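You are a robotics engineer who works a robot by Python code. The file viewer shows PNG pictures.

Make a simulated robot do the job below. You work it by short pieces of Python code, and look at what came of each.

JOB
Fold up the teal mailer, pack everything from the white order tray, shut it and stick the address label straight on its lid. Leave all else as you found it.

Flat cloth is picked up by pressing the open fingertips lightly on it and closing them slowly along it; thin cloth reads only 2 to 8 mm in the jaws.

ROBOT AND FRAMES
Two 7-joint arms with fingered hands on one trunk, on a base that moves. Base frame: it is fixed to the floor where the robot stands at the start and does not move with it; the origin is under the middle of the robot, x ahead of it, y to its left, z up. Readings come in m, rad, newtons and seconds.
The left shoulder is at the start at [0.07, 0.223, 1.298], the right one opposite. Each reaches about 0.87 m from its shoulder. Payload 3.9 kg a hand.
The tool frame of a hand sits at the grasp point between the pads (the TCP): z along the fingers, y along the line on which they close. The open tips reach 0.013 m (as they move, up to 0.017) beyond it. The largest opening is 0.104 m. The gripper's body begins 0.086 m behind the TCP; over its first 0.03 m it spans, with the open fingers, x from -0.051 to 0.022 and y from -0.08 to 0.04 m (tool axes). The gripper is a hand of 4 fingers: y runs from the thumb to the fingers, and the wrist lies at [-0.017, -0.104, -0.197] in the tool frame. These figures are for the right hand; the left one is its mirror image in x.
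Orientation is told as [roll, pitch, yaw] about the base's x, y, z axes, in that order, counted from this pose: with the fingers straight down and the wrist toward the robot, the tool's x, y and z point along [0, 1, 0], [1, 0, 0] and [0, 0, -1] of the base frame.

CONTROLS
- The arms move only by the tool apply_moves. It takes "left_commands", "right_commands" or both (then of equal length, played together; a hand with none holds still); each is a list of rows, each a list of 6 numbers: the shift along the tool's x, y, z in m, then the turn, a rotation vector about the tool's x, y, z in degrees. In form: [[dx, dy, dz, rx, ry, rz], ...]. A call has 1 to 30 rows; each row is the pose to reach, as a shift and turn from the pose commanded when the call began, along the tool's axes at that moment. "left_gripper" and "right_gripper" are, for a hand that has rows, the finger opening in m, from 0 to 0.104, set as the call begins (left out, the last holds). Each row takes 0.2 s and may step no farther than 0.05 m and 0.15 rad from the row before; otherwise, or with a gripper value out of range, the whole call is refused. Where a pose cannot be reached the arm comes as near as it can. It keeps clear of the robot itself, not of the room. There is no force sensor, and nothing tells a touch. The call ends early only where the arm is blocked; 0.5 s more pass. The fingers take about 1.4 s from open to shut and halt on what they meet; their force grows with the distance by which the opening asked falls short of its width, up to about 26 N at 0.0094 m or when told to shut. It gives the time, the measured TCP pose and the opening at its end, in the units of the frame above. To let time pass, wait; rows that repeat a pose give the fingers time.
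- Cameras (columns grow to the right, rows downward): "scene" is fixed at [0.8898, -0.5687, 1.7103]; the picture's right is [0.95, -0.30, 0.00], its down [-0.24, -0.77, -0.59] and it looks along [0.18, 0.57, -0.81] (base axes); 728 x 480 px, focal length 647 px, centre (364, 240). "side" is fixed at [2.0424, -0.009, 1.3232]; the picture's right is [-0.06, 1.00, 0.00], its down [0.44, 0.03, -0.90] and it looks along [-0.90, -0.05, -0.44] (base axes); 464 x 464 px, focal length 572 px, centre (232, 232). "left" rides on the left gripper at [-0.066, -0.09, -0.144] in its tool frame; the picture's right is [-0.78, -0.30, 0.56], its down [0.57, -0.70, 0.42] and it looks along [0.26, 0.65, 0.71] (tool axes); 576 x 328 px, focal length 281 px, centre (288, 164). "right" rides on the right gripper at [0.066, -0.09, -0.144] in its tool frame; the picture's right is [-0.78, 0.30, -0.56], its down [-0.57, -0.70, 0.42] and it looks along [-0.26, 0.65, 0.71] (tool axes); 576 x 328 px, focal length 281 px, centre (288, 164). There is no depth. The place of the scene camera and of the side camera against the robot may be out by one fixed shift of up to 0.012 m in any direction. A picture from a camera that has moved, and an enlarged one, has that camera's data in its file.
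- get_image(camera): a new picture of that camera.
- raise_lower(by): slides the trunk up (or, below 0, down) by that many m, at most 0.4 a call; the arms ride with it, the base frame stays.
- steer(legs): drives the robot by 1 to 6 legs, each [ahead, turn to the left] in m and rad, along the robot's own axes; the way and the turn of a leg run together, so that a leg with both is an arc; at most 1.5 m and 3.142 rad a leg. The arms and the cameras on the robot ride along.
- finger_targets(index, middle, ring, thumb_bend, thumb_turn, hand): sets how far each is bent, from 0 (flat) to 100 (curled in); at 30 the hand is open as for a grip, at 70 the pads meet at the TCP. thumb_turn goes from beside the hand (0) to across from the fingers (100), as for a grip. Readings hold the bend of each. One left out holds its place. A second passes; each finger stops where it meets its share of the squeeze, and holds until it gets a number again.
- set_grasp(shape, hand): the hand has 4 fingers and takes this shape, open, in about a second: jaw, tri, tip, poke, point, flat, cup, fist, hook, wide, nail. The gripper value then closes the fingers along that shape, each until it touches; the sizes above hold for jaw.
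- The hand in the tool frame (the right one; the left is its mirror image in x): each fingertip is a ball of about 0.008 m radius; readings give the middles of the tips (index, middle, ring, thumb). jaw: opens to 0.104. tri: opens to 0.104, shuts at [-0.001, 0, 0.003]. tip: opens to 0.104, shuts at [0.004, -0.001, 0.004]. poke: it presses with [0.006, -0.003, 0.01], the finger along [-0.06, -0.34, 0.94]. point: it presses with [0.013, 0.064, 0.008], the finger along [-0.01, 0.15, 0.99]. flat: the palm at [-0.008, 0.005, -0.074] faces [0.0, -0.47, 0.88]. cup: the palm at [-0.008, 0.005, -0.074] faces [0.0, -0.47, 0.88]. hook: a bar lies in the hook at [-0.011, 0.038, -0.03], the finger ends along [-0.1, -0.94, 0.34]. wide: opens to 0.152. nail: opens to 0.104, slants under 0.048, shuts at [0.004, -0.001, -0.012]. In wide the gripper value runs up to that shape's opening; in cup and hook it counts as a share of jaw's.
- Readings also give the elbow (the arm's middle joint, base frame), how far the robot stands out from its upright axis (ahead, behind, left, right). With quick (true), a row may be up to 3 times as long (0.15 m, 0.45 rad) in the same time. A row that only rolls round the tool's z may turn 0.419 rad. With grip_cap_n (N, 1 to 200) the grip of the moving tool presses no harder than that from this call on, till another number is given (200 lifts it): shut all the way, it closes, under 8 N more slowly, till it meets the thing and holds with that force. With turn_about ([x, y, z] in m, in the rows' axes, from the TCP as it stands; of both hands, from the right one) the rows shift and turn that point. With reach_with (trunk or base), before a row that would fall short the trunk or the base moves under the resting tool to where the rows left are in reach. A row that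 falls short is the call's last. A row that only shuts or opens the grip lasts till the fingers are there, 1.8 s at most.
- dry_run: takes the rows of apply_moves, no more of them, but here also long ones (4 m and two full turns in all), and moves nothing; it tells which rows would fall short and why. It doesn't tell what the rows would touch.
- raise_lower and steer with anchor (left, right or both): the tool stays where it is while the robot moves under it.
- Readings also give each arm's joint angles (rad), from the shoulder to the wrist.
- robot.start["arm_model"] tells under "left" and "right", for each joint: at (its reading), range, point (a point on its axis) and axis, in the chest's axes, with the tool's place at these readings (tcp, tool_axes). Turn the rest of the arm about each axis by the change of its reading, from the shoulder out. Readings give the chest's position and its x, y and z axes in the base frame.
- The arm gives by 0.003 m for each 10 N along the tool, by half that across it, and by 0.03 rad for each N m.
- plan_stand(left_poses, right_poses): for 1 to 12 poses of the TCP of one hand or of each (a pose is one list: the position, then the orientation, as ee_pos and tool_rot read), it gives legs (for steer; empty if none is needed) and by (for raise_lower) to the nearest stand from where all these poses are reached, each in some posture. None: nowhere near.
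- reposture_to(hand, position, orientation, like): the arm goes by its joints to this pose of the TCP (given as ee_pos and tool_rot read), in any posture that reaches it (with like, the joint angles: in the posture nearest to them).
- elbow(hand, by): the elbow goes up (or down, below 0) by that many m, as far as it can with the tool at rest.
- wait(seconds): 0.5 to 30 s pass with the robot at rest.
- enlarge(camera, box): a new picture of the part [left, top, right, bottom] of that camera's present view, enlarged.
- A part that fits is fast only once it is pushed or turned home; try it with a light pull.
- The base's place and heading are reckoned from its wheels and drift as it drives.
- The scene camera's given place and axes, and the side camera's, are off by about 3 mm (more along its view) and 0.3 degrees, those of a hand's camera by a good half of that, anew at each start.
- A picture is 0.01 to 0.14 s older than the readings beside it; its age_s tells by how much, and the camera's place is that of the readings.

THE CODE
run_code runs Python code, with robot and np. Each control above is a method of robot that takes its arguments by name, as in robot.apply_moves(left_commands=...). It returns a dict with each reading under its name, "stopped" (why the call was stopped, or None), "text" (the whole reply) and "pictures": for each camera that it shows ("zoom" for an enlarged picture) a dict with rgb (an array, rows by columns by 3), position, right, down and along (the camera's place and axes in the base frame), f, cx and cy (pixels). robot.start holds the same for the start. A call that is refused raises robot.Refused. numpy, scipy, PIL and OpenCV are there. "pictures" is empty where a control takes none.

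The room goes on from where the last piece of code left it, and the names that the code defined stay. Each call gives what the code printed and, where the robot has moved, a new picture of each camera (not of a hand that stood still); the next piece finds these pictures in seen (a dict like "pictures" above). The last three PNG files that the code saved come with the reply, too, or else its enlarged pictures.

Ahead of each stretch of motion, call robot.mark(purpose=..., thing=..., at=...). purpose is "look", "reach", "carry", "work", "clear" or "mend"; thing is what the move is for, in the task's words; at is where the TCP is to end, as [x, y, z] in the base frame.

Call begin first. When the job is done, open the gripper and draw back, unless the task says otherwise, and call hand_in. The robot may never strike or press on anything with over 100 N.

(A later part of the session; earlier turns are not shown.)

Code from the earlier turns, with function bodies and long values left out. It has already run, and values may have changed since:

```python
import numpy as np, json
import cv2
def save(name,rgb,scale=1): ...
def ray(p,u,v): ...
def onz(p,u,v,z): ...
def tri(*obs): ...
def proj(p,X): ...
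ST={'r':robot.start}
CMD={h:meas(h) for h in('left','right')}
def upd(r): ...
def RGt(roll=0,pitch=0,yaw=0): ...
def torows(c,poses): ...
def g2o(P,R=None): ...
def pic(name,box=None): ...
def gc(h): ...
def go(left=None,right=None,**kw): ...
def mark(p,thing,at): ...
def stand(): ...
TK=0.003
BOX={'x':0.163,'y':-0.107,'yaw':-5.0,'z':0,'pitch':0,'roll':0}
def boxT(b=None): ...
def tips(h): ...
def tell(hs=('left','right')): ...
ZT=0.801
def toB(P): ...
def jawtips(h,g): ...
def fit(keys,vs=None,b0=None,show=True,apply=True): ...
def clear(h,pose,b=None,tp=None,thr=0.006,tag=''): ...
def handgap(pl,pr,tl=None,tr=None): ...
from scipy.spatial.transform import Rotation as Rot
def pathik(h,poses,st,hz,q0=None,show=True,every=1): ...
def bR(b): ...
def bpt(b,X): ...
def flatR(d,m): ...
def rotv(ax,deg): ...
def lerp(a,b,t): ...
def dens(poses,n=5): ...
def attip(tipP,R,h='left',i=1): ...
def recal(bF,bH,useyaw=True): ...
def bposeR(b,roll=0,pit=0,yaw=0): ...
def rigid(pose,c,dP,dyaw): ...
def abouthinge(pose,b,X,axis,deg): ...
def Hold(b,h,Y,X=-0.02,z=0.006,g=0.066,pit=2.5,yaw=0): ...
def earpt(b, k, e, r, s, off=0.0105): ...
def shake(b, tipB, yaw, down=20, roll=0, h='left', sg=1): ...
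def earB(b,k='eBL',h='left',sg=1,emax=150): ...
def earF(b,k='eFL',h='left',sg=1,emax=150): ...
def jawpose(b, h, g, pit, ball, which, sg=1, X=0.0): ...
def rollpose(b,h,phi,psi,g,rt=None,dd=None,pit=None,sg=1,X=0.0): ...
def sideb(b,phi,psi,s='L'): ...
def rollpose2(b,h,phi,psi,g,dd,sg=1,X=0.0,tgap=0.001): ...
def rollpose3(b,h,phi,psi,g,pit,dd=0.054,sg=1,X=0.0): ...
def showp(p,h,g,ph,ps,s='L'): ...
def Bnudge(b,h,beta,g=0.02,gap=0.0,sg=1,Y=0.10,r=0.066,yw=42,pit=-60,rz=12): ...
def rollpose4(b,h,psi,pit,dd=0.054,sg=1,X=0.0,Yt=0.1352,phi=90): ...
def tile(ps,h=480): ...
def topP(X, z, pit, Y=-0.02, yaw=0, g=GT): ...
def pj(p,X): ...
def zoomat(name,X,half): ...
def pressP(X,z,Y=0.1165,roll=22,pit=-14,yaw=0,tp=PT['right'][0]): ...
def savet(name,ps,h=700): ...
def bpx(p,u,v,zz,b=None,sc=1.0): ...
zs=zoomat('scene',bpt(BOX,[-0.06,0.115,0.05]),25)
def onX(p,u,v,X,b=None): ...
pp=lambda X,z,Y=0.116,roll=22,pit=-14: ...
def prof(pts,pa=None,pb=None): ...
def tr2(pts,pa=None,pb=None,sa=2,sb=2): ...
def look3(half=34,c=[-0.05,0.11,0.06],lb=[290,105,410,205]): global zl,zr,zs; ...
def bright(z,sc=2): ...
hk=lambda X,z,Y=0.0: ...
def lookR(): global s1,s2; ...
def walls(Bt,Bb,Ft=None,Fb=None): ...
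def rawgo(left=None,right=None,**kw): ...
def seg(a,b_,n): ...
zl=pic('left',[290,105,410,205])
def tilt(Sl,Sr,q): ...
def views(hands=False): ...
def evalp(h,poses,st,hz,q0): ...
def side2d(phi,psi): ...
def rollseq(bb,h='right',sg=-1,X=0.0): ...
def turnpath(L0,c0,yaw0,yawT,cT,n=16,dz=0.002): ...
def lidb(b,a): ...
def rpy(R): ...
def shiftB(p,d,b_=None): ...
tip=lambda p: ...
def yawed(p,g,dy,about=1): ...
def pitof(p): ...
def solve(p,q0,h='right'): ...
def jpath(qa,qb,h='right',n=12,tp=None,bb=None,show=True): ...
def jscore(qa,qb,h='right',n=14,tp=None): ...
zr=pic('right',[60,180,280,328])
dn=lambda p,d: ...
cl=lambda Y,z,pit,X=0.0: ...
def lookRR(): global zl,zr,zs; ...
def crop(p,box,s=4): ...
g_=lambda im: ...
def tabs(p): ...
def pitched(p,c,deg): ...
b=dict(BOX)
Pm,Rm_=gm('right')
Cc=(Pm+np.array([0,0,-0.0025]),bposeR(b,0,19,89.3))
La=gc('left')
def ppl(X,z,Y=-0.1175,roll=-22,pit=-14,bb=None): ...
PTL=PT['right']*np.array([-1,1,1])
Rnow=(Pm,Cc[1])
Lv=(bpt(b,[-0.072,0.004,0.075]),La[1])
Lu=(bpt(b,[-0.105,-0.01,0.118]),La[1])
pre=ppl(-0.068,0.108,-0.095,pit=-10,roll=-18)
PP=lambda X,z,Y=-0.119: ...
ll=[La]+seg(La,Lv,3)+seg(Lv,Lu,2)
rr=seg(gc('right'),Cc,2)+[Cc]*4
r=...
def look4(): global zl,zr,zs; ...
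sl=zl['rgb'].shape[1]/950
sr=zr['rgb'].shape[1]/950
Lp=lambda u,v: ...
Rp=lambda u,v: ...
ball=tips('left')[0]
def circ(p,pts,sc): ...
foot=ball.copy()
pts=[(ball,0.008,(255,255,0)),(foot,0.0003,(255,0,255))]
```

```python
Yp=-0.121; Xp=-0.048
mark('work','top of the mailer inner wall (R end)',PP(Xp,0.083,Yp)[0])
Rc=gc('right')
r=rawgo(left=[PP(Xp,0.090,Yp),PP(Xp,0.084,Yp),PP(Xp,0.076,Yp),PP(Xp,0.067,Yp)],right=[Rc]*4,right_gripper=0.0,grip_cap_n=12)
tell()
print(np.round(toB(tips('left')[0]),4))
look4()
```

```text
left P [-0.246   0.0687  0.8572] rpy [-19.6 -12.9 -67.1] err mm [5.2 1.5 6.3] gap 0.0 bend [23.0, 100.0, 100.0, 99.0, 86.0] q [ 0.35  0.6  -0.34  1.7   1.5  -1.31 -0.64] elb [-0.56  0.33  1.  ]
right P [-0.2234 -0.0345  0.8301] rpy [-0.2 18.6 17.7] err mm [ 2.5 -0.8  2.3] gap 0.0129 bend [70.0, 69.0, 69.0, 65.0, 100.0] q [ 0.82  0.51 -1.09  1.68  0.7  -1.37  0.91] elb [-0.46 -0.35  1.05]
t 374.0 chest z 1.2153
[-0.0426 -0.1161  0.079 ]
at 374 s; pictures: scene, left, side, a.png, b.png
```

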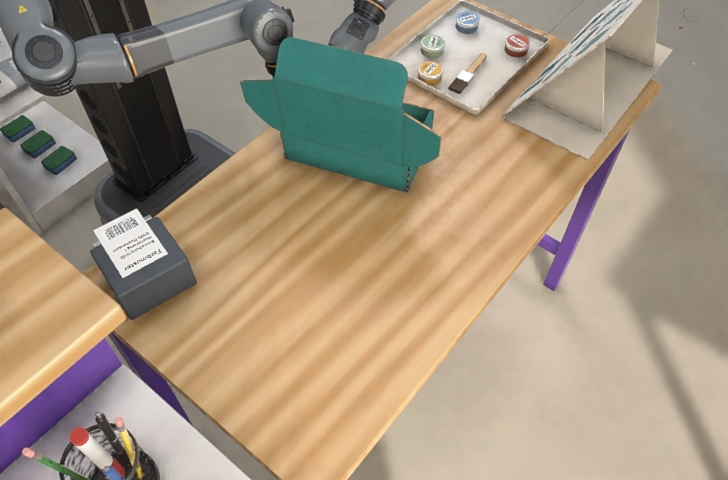

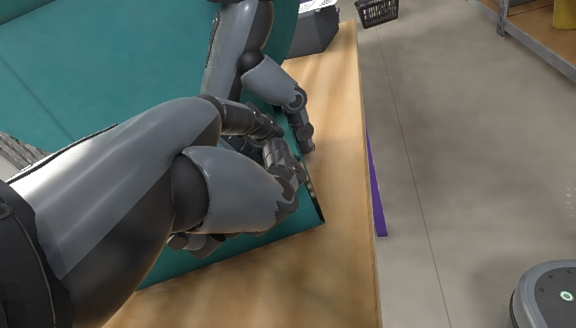

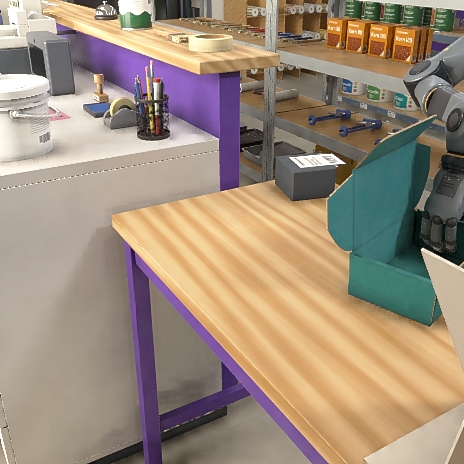

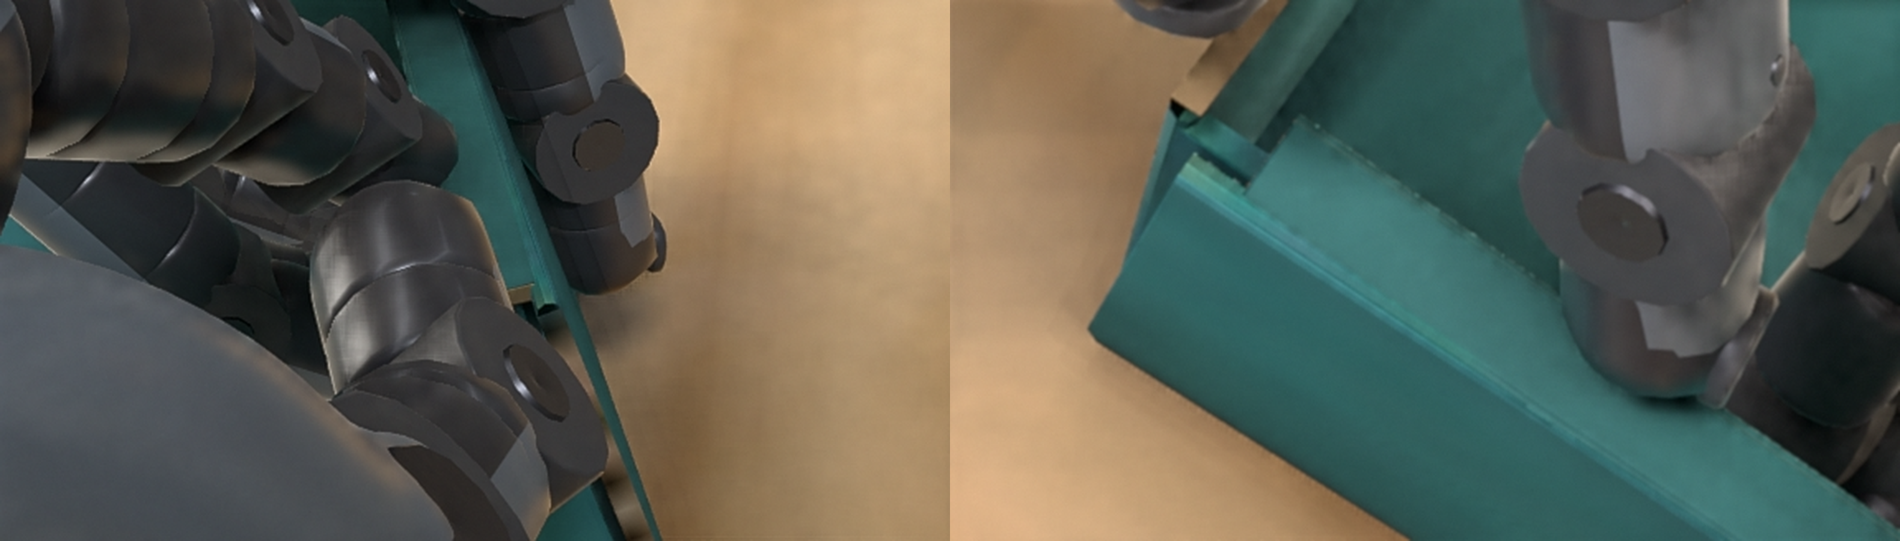

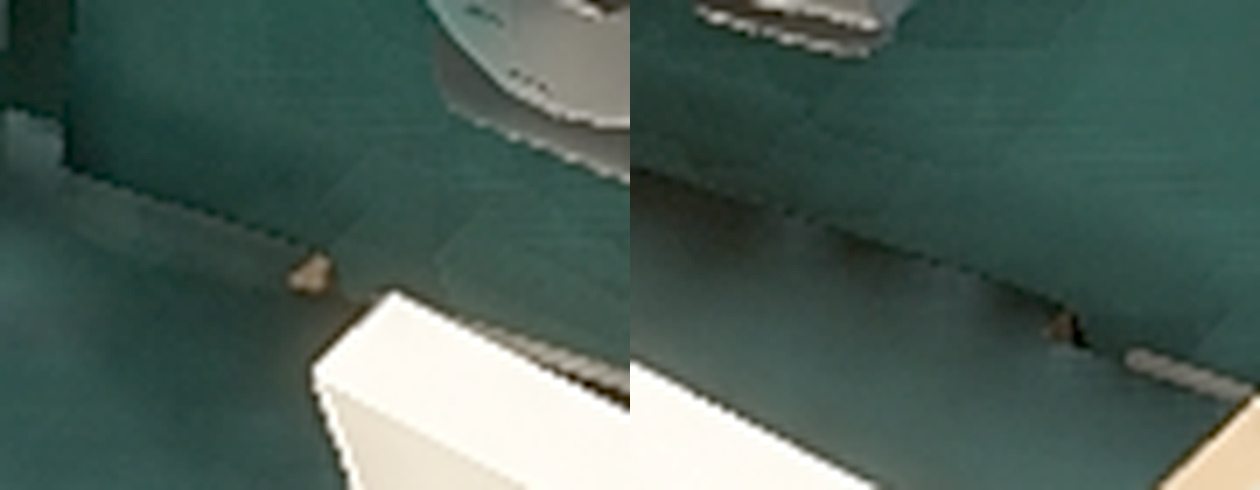

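```python
pr=pic('right'); u,v=pj(pr,bpt(b,[0.04,0.116,0.003]))[0]; print(u,v)
zt=pic('right',[int(u-48),max(0,int(v-27)),int(u+48),max(0,int(v-27))+55])
save('a.png',g_(zt['rgb']),2.5)
print(np.round(toB(zl['position']),3))
sl=zl['rgb'].shape[1]/950
for n,(a,c) in {'spine notch top':((533,287),(1250,190)),'outer corner':((556,305),(1180,175))}.items():
    X,e=tri(Lp(*a),Rp(*c)); print(n,np.round(toB(X),4),round(e,4))
```

```text
405.9397797556706 49.911075656874644
[-0.233 -0.132  0.189]
spine notch top [-0.0723 -0.1249  0.0761] 0.0008
outer corner [-0.0767 -0.1266  0.076 ] 0.0007
at 374 s; pictures: a.png
```

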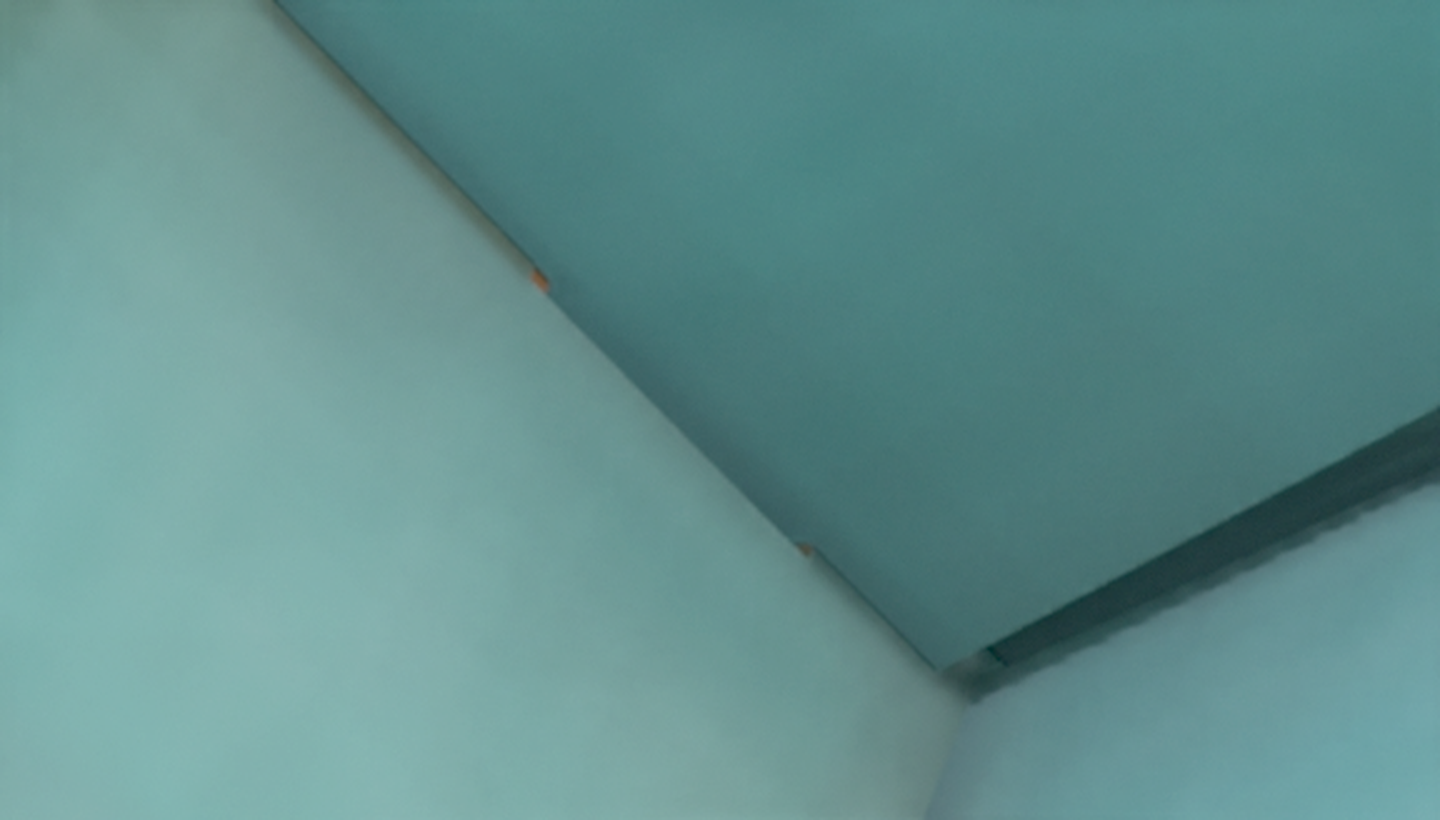

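```python
zs0=zs
r=rawgo(right=[gc('right')],right_gripper=0.0,grip_cap_n=8)
r=rawgo(left=[PP(Xp,0.063,-0.1215),PP(Xp,0.0575,-0.1215)],grip_cap_n=200)
tell()
print(np.round(toB(tips('left')[0]),4))
look4(); save('b.png',np.vstack([tabs(zs0),tabs(zs)]))
```

```text
left P [-0.2453  0.069   0.8536] rpy [-19.6 -14.9 -66.9] err mm [ 6.4  1.9 12.2] gap 0.0 bend [24.0, 100.0, 100.0, 99.0, 86.0] q [ 0.35  0.59 -0.33  1.68  1.52 -1.3  -0.68] elb [-0.57  0.33  1.  ]
right P [-0.2258 -0.0344  0.8304] rpy [-0.2 18.7 18. ] err mm [ 0.2 -0.6  2.6] gap 0.0133 bend [70.0, 67.0, 69.0, 65.0, 100.0] q [ 0.82  0.51 -1.09  1.67  0.7  -1.37  0.9 ] elb [-0.46 -0.35  1.05]
t 375.6 chest z 1.2157
[-0.0435 -0.114   0.0765]
at 376 s; pictures: scene, left, side, a.png, b.png
```

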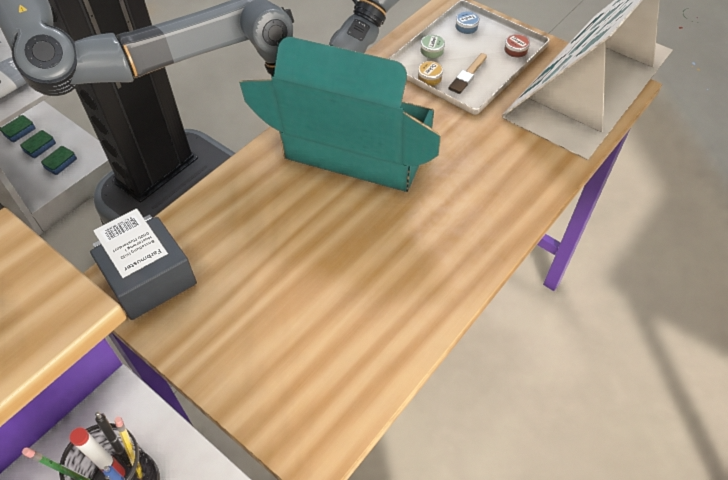

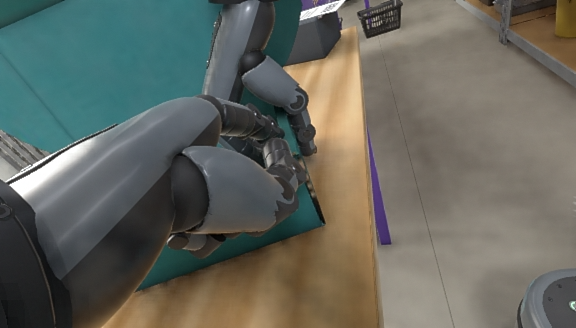

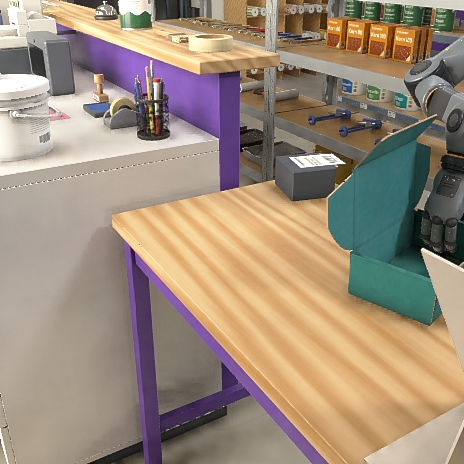

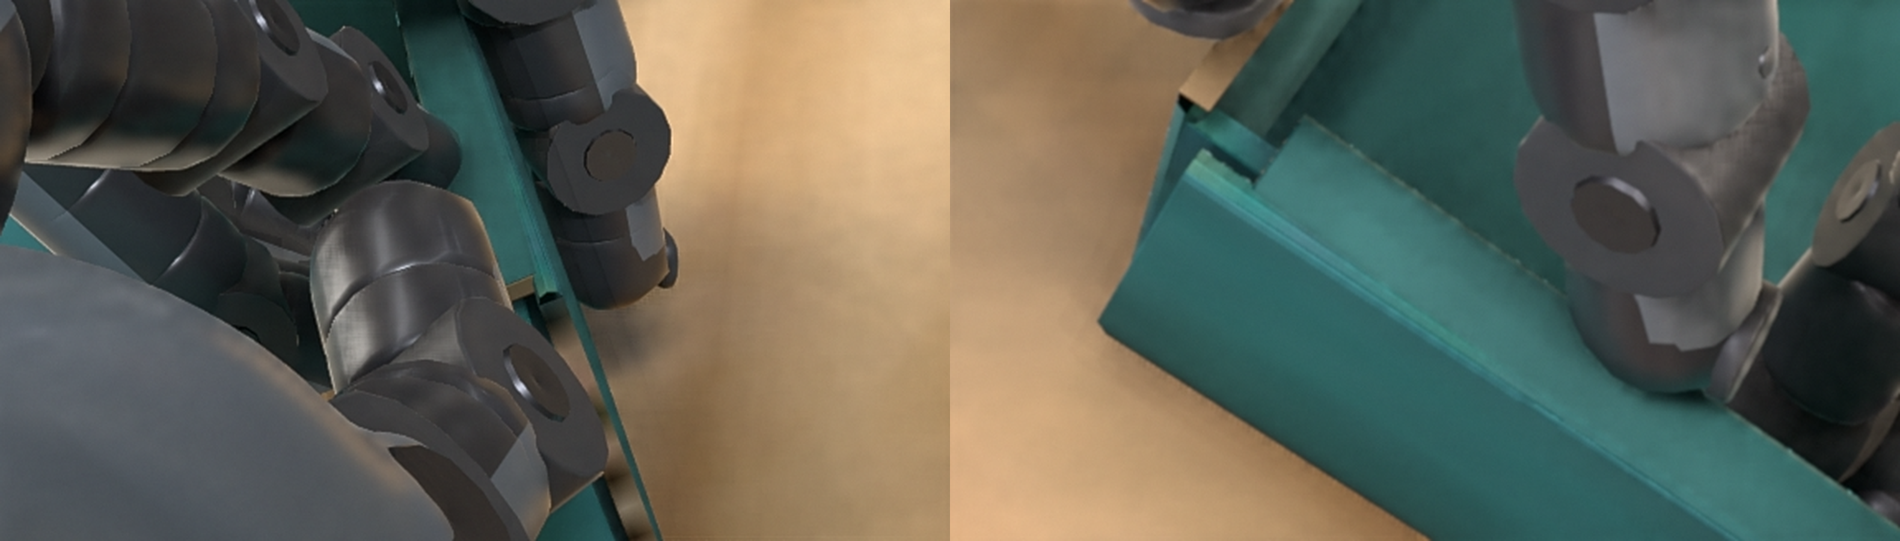

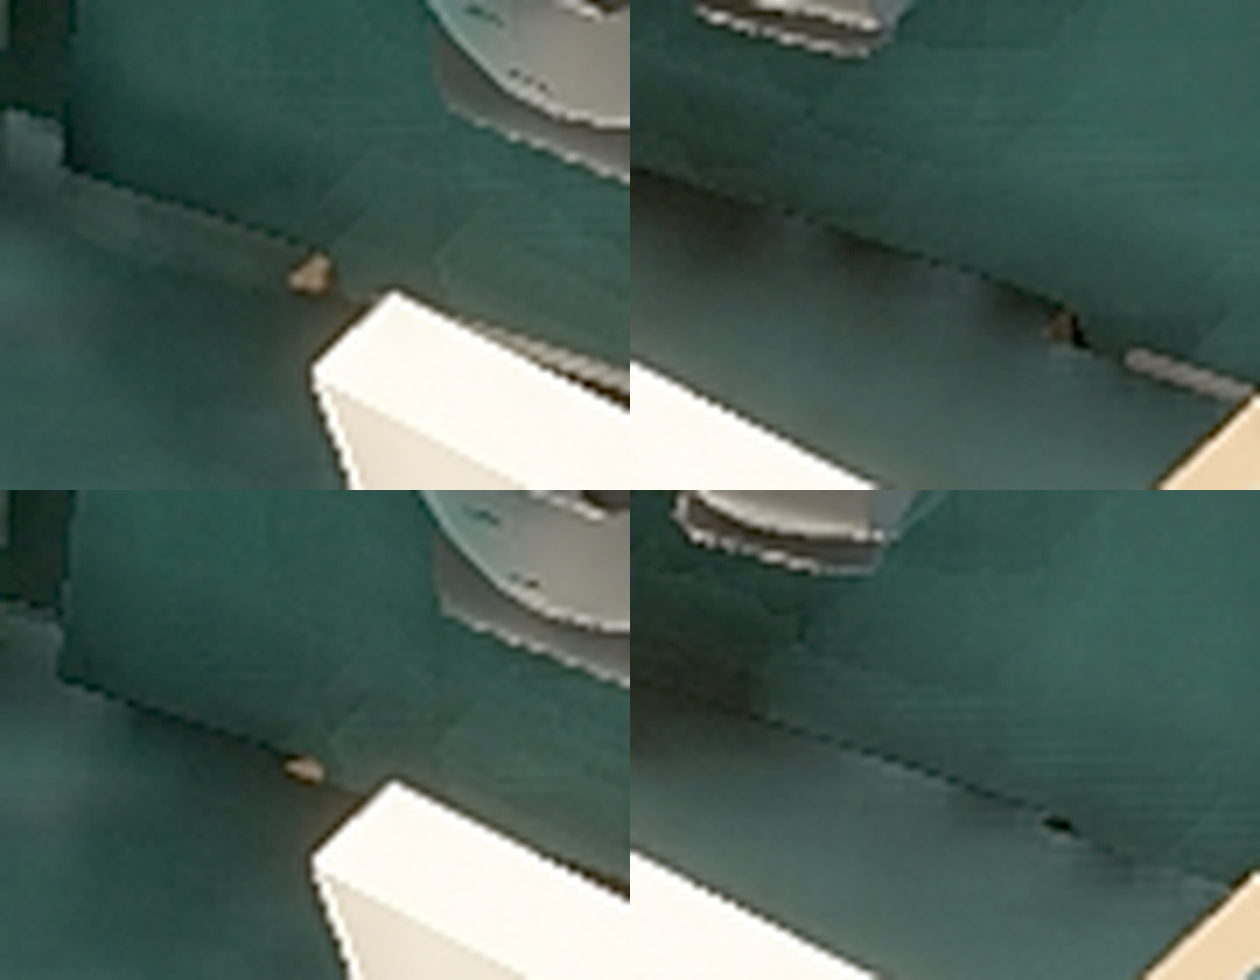

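```python
zs0=zs
u1=PP(Xp,0.10,-0.119); u2=PP(-0.075,0.125,-0.10)
mark('clear','top of the mailer inner wall (R end)',u2[0])
r=rawgo(left=[PP(Xp,0.078,-0.120),u1,u2])
tell()
look4(); save('b.png',np.vstack([tabs(zs0),tabs(zs)]))
b1=fit(['x','y','yaw','B','lid','dL','dR','tuck'],show=False)
```

```text
left P [-0.2359  0.1028  0.9085] rpy [-19.4 -11.5 -67.4] err mm [ 3.9  3.3 -0.4] gap 0.096 bend [32.0, 100.0, 100.0, 99.0, 86.0] q [ 0.41  0.67 -0.26  1.72  1.57 -1.41 -0.58] elb [-0.55  0.35  1.02]
right P [-0.2257 -0.0331  0.83  ] rpy [-0.1 18.9 17.9] err mm [0.3 0.7 2.2] gap 0.0125 bend [70.0, 67.0, 69.0, 65.0, 100.0] q [ 0.82  0.51 -1.09  1.68  0.7  -1.37  0.91] elb [-0.46 -0.35  1.05]
t 376.7 chest z 1.2139
fit {'x': -0.1069, 'y': 0.0022, 'yaw': -71.5562, 'B': 86.9323, 'lid': -3.5239, 'dL': -6.2928, 'dR': -3.1385, 'tuck': 43.3778} cost 2108 -> 1122
at 377 s; pictures: scene, left, side, a.png, b.png
```

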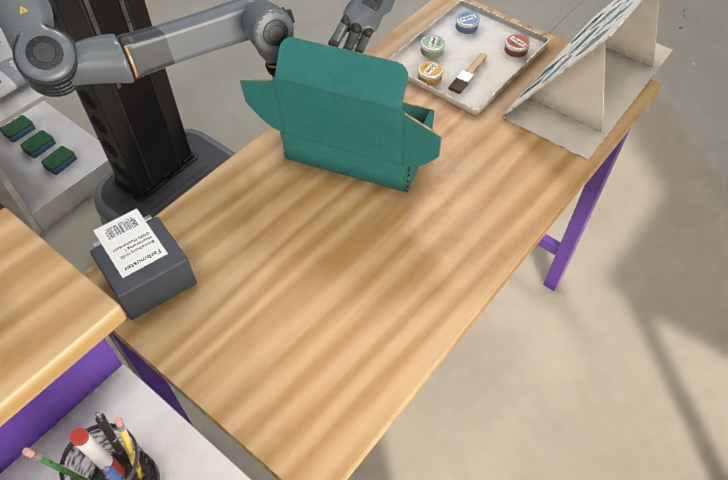

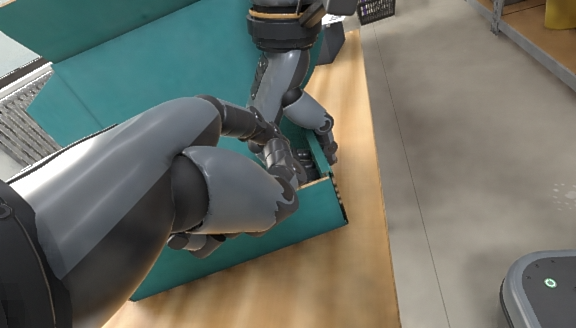

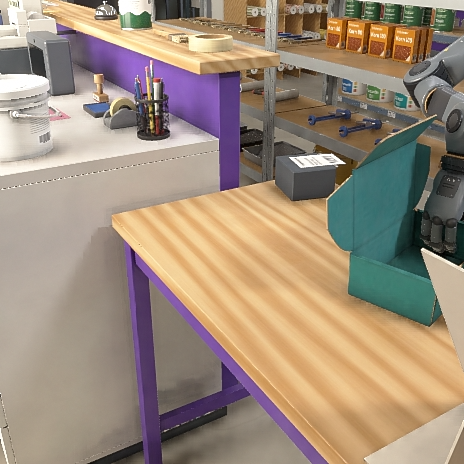

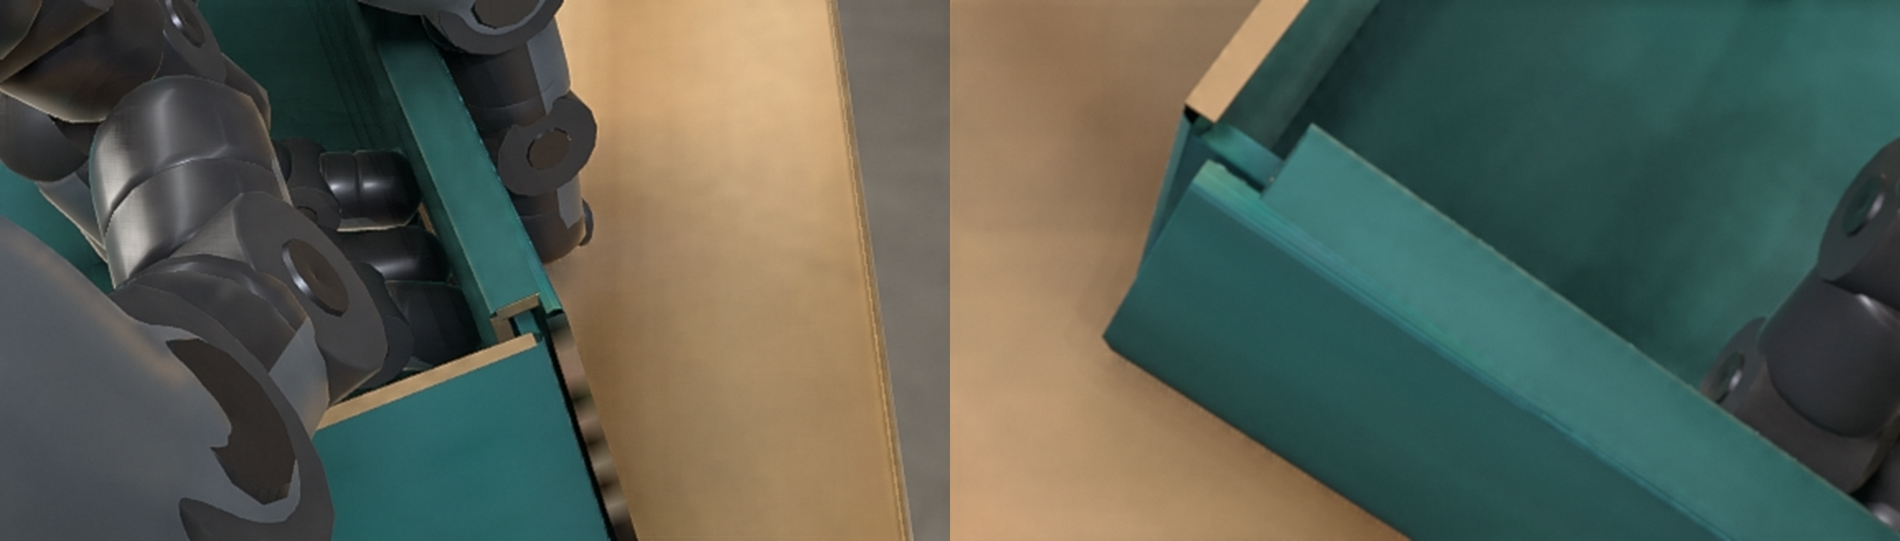

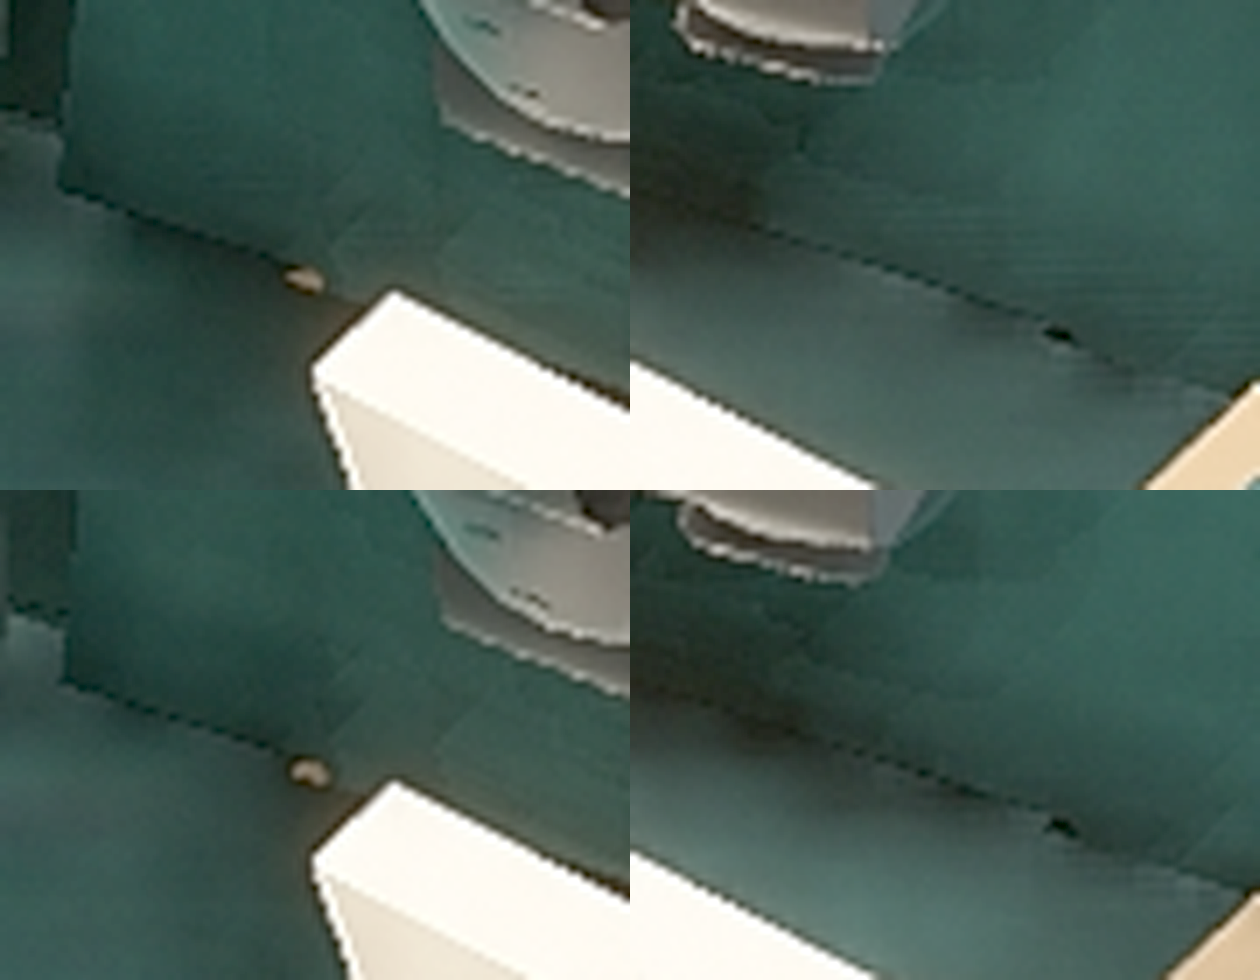

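```python
zt=pic('scene',[395,0,555,120])
print(zt['rgb'].shape)
save('a.png',zt['rgb'],2)
```

```text
(480, 728, 3)
at 377 s; pictures: a.png
```

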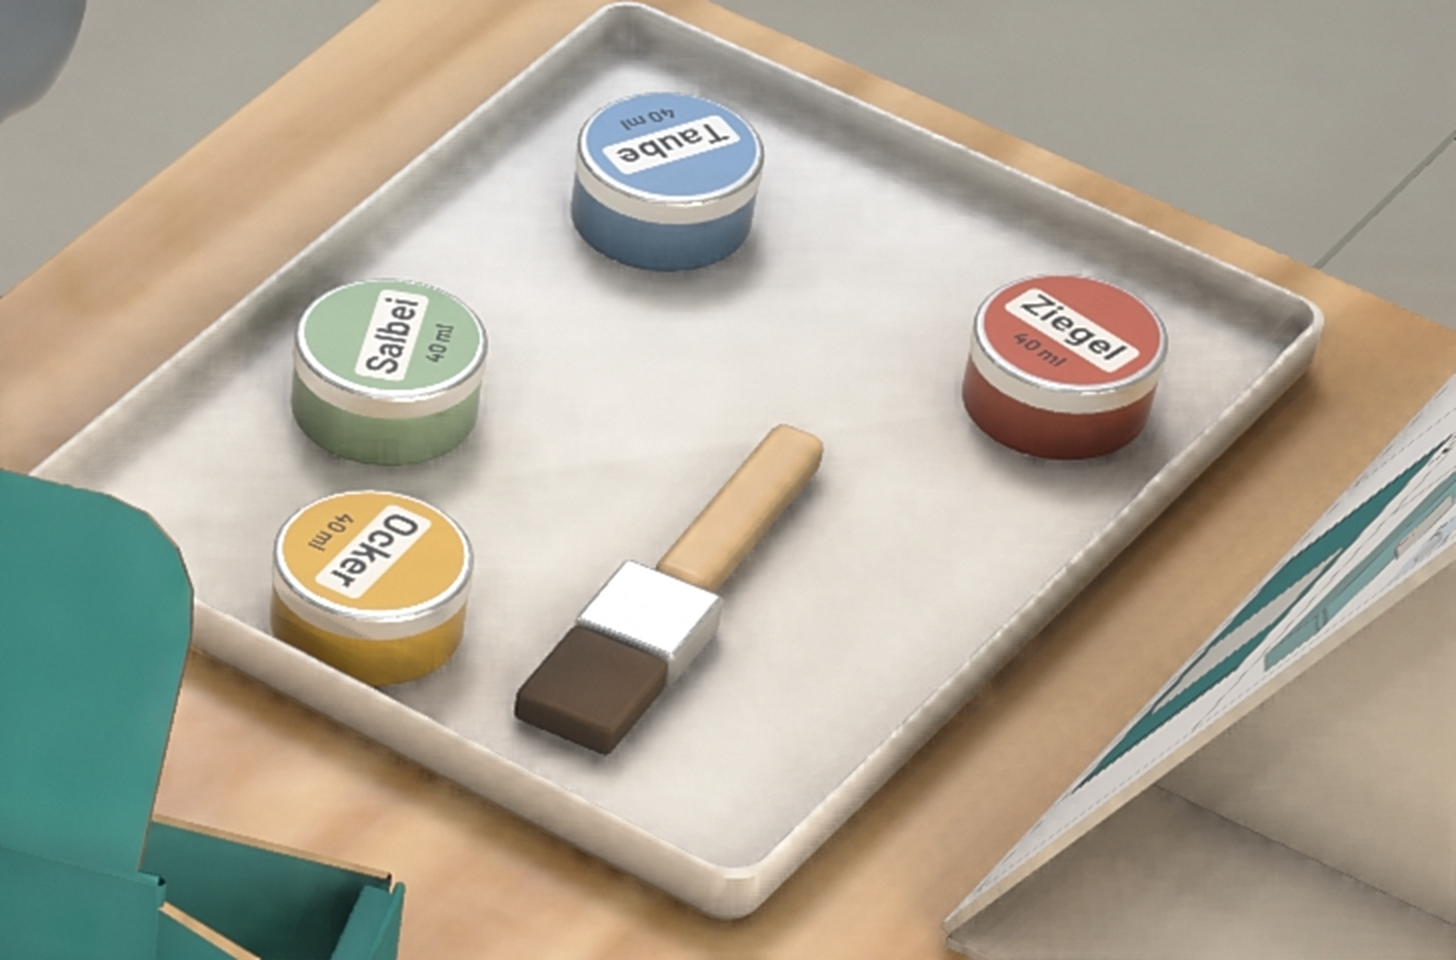

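```python
Z=lambda u,v,z: np.array(onz(zt,u/2,v/2,z))
zf=ZT+0.003
T={'Taube':((671,147),(578,150),(765,150),(664,270),(668,203)),'Salbei':((391,337),(294,340),(488,340),(386,465),(389,397)),'Ziegel':((1070,333),(972,333),(1168,333),(1059,460),(1066,393)),'Ocker':((373,553),(273,553),(473,553),(368,686),(371,617))}
ITEM={}
for n,(c,l,r_,bot,top) in T.items():
    # height from front-edge top and bottom
    Pb=Z(*bot,zf); o,d=ray(zt,top[0]/2,top[1]/2); t=((Pb[:2]-o[:2])@d[:2])/(d[:2]@d[:2]); h=(o+t*d)[2]-zf
    C=Z(*c,zf+h); D=np.linalg.norm(Z(*l,zf+h)-Z(*r_,zf+h)); ITEM[n]=C
    print(n,np.round(C,4),'D %.4f h %.4f'%(D,h))
for n,(u,v,z) in {'handle end':(803,432,0.012),'handle root':(690,570,0.012),'ferr TL':(632,562,0.014),'ferr TR':(722,598,0.014),'ferr BL':(578,620,0.014),'ferr BR':(668,660,0.014),'bristle L':(518,695,0.012),'bristle R':(610,732,0.012),'bristle R bot':(608,756,0.001),'ferr R bot':(718,632,0.0),'hw1':(720,497,0.011),'hw2':(768,522,0.011)}.items(): print(n,np.round(Z(u,v,zf+z),4))
for n,(u,v) in {'rim far-left':(620,2),'rim far-right':(1322,310),'rim near-right':(735,872),'rim near mid':(300,665),'rim left':(35,470)}.items(): print(n,np.round(Z(u,v,ZT+0.02),4))
print('tray corner bottom',np.round(Z(732,918,ZT),4))
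```

```text
Taube [-0.1569  0.4589  0.826 ] D 0.0531 h 0.0220
Salbei [-0.1687  0.338   0.8264] D 0.0531 h 0.0224
Ziegel [-0.0246  0.4564  0.8257] D 0.0537 h 0.0217
Ocker [-0.1193  0.2598  0.8268] D 0.0527 h 0.0228
handle end [-0.0644  0.386   0.816 ]
handle root [-0.0565  0.3183  0.816 ]
ferr TL [-0.0692  0.3091  0.818 ]
ferr TR [-0.0425  0.3117  0.818 ]
ferr BL [-0.0672  0.2807  0.818 ]
ferr BR [-0.0399  0.2821  0.818 ]
bristle L [-0.0638  0.2483  0.816 ]
bristle R [-0.0371  0.2513  0.816 ]
bristle R bot [-0.0384  0.2546  0.805 ]
ferr R bot [-0.0436  0.315   0.804 ]
hw1 [-0.0675  0.3498  0.815 ]
hw2 [-0.0517  0.3491  0.815 ]
rim far-left [-0.2113  0.5154  0.821 ]
rim far-right [0.0219 0.5148 0.821 ]
rim near-right [0.0196 0.2218 0.821 ]
rim near mid [-0.1118  0.2174  0.821 ]
rim left [-0.2142  0.2374  0.821 ]
tray corner bottom [0.0184 0.2272 0.801 ]
at 377 s; pictures: none, as the robot has not moved
```

```python
def ppt(bb,k,x,y,off):
    return (boxT(bb)[k]@np.array([x,y,TK/2-off,1]))[:3]
TIP={'left':np.array([-0.0127,0.0635,-0.0005]),'right':np.array([0.0127,0.0635,-0.0005])}
PTS={'left':np.array(ST['r']['left_fingertips'])}; PTS['right']=PTS['left']*np.array([-1,1,1])
print(PTS['left'])
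def poke(bb,h,P,dn_=20,pit=12):
    sg=1 if h=='left' else -1
    R=bR(bb)@rotv([1,0,0],-sg*(90-dn_))@RGt(0,pit,0); return (np.array(P)-R@TIP[h],R)
def dustseq(bb,h,s=0.074):
    sg=1 if h=='left' else -1; k='dL' if sg==1 else 'dR'; th0=bb[k]; a0=bb['lid']; out=[]
    for th,da,d,off,pit in ((th0,0,0.054,0.018,12),(5,4,0.054,0.009,12),(20,9,0.053,0.009,11),(38,12,0.051,0.009,9),(56,12,0.049,0.009,7),(74,10,0.047,0.009,5),(92,7,0.045,0.009,3),(105,5,0.043,0.009,1),(116,4,0.042,0.009,0)):
        b2=dict(bb,lid=a0+da); b2[k]=th
        out.append((b2,poke(bb,h,ppt(b2,k,0.148+s,sg*(0.113+d),off),pit=pit)))
    return out
bN=dict(BOX,x=-0.14,y=-0.005,yaw=0,eFR=90,eBR=90,oR=90,sR=90,iR=90)
BOX.update(eFR=90,eBR=90,oR=90,sR=90,iR=90)
HR=Hold(bN,'right',Y=-0.035,X=-0.012,z=0.0045,g=0.09,pit=2.5,yaw=90)
clear('right',(HR[0]+np.array([0,0,0.006]),HR[1]),dict(bN,lid=9),tp=jawtips('right',0.09),thr=0.015)
for h in ('left','right'):
    sq=dustseq(bN,h)
    for b2,p in sq: print(round(b2['dL' if h=='left' else 'dR']),np.round(toB(p[0]*0+bpt(BOX,bR(bN).T@(p[0]+p[1]@TIP[h]-bpt(bN,[0,0,0])))),3),end=' '); clear(h,p,b2,tp=PTS[h],thr=0.012)
    q0={'left':[0.4,0.7,-0.3,1.7,1.9,-1.0,-0.6],'right':[0.4,0.7,-0.3,1.7,1.9,-1.0,-0.6]}[h]
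    pathik(h,[p for _,p in sq],stand(),1.214,q0=q0,every=4)
```

```text
[[-0.0116  0.0601  0.0013]
 [ 0.0109 -0.0073 -0.0555]
 [ 0.0298 -0.0096 -0.0613]
 [-0.0187  0.03   -0.0261]]
 right base/idx3:8 base/idxT:0 base/mid2:13 base/mid3:6 base/midT:-1 base/ring3:10 base/ringT:3 eFR/th1:4 eFR/th2:8 eFR/th3:11 eFR/thT:10 oR/th1:1 oR/th2:8 oR/th3:11 oR/thT:10 sR/th1:2 sR/th2:10 iR/th1:9 table/idx3:11 table/idxT:3 table/mid3:9 table/midT:2 table/ring3:13 table/ringT:6 table/thT:10
-6 [0.109 0.165 0.148]  left dL/idx2:6 dL/idx3:6 dL/idxT:5 dL/thT:10
5 [0.084 0.168 0.151]  left dL/idx2:0 dL/idx3:-2 dL/idxT:-4
20 [0.064 0.166 0.151]  left dL/idx2:4 dL/idx3:-0 dL/idxT:-4
38 [0.045 0.159 0.148]  left dL/idx2:7 dL/idx3:2 dL/idxT:-4
56 [0.034 0.148 0.147]  left dL/idx2:10 dL/idx3:3 dL/idxT:-3
74 [0.029 0.135 0.148]  left dL/idx3:5 dL/idxT:-2
92 [0.031 0.12  0.151]  left dL/idx3:6 dL/idxT:-2
105 [0.035 0.111 0.152]  left dL/idx3:6 dL/idxT:-1
116 [0.038 0.103 0.153]  left dL/idx3:6 dL/idxT:-0
l 0 [-0.094  0.176  0.941] e 0.0000 q [ 0.62  0.71 -0.25  1.08  1.96 -1.13  0.08] mg 0.88(6) elb [-0.5   0.35  1.06] wr [-0.15  0.38  1.  ]
l 4 [-0.169  0.154  0.939] e 0.0000 q [ 0.23  0.79 -0.17  1.63  1.87 -0.89  0.27] mg 0.88(4) elb [-0.6   0.39  1.02] wr [-0.25  0.36  0.99]
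l 8 [-0.165  0.102  0.942] e 0.0000 q [ 0.18  0.75 -0.27  1.81  1.61 -0.64  0.5 ] mg 0.70(4) elb [-0.61  0.38  1.01] wr [-0.27  0.29  0.99]
-3 [ 0.106 -0.166  0.148]  right dR/idx2:6 dR/idx3:6 dR/idxT:5 dR/thT:10
5 [ 0.084 -0.168  0.151]  right dR/idx2:0 dR/idx3:-2 dR/idxT:-4
20 [ 0.064 -0.166  0.151]  right dR/idx2:4 dR/idx3:-0 dR/idxT:-4
38 [ 0.045 -0.159  0.148]  right dR/idx2:7 dR/idx3:2 dR/idxT:-4
56 [ 0.034 -0.148  0.147]  right dR/idx2:10 dR/idx3:3 dR/idxT:-3
74 [ 0.029 -0.135  0.148]  right dR/idx3:5 dR/idxT:-2
92 [ 0.031 -0.12   0.151]  right dR/idx3:6 dR/idxT:-2
105 [ 0.035 -0.111  0.152]  right dR/idx3:6 dR/idxT:-1
116 [ 0.038 -0.103  0.153]  right dR/idx3:6 dR/idxT:-0
r 0 [-0.097 -0.187  0.942] e 0.0000 q [ 0.58  0.68 -0.32  1.23  1.91 -0.99  0.18] mg 0.95(5) elb [-0.51 -0.41  1.04] wr [-0.16 -0.39  1.  ]
r 4 [-0.169 -0.164  0.939] e 0.0000 q [ 0.26  0.77 -0.3   1.72  1.76 -0.75  0.4 ] mg 0.79(4) elb [-0.59 -0.45  1.02] wr [-0.25 -0.37  0.99]
r 8 [-0.165 -0.112  0.942] e 0.0000 q [ 0.23  0.7  -0.42  1.86  1.38 -0.53  0.7 ] mg 0.66(4) elb [-0.6  -0.43  1.  ] wr [-0.27 -0.3   0.99]
at 377 s; pictures: none, as the robot has not moved
```

```python
TIP['left']=PTS['left'][0].copy()
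Ra=gc('right'); La=gc('left')
c0=(BOX['x'],BOX['y']); y0=BOX['yaw']; yT=7; cT=(-0.137,-0.003)
NT=12
Ra1=(Ra[0]+np.array([0,0,0.003]),Ra[1])
tp_=[rigid(Ra1,c0,np.array([(cT[0]-c0[0])*t,(cT[1]-c0[1])*t,0]),(yT-y0)*t) for t in np.linspace(0,1,NT+1)]
rr=[Ra1]+tp_[1:]+[tp_[-1]]*0
Ls=poke(bN,'left',[-0.045,0.245,0.975])
Lm=lerp(La,Ls,0.4); Lm=(Lm[0]+np.array([-0.025,0.02,0.03]),Lm[1])
ll=seg(La,Lm,5)+seg(Lm,Ls,8)
bs=[dict(BOX,x=c0[0]+(cT[0]-c0[0])*t,y=c0[1]+(cT[1]-c0[1])*t,yaw=y0+(0-y0)*t) for t in np.linspace(0,1,NT+1)]
for l_,r_,b_ in zip(ll,rr,bs): print(round(b_['yaw']),handgap(l_,r_)[0],end=' '); clear('left',l_,b_,thr=0.03)
print(np.degrees(Rot.from_matrix(La[1].T@Ls[1]).magnitude()))
r=robot.dry_run(left_commands=torows(CMD['left'],[g2o(*p) for p in ll]),right_commands=torows(CMD['right'],[g2o(*p) for p in rr])); print(r['text'][:300].split('\n')[0])
```

```text
-72 0.056  left 
-66 0.084  left 
-60 0.112  left 
-54 0.142  left 
-48 0.172  left 
-42 0.191  left 
-36 0.211  left 
-30 0.231  left 
-24 0.25  left 
-18 0.269  left 
-12 0.284  left 
-6 0.295  left 
0 0.306  left 
73.36632349273424
every row is in reach
at 377 s; pictures: scene, side
```

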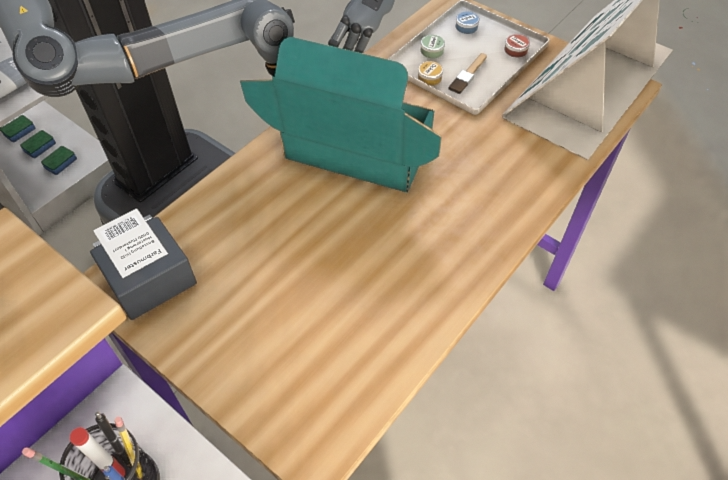

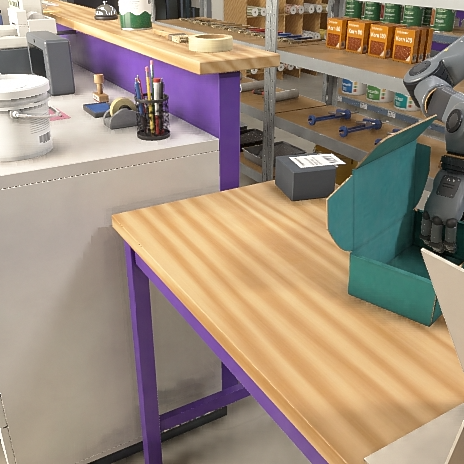

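```python
mark('carry','mailer (turn its front toward the robot)',rr[-1][0])
r=rawgo(left=ll,right=rr,right_gripper=0.0,grip_cap_n=200)
tell()
b1=fit(['x','y','yaw','lid','B','F','tuck','dL','dR'],b0=dict(BOX,x=-0.137,y=-0.003,yaw=0))
```

```text
left P [-0.1027  0.2636  0.9682] rpy [-70.5   4.  -11.7] err mm [ 0.8  1.7 -0.6] gap 0.0 bend [29.0, 100.0, 100.0, 99.0, 86.0] q [ 0.68  0.7   0.02  0.87  1.82 -1.41  0.01] elb [-0.49  0.35  1.08]
right P [-0.1248 -0.1272  0.8303] rpy [ 0.2 18.3 96.2] err mm [ 0.5 -0.4 -0.5] gap 0.0093 bend [70.0, 69.0, 70.0, 66.0, 100.0] q [ 1.08  0.5  -1.06  1.08  1.45 -1.28 -1.  ] elb [-0.41 -0.32  1.11]
t 380.5 chest z 1.2137
fit {'x': -0.1277, 'y': -0.008, 'yaw': 3.6285, 'lid': -4.1396, 'B': 86.8492, 'F': 91.9823, 'tuck': 40.1909, 'dL': -8.2424, 'dR': -3.6334} cost 7775 -> 1462
at 381 s; pictures: scene, right, left, side, a.png, b.png
```

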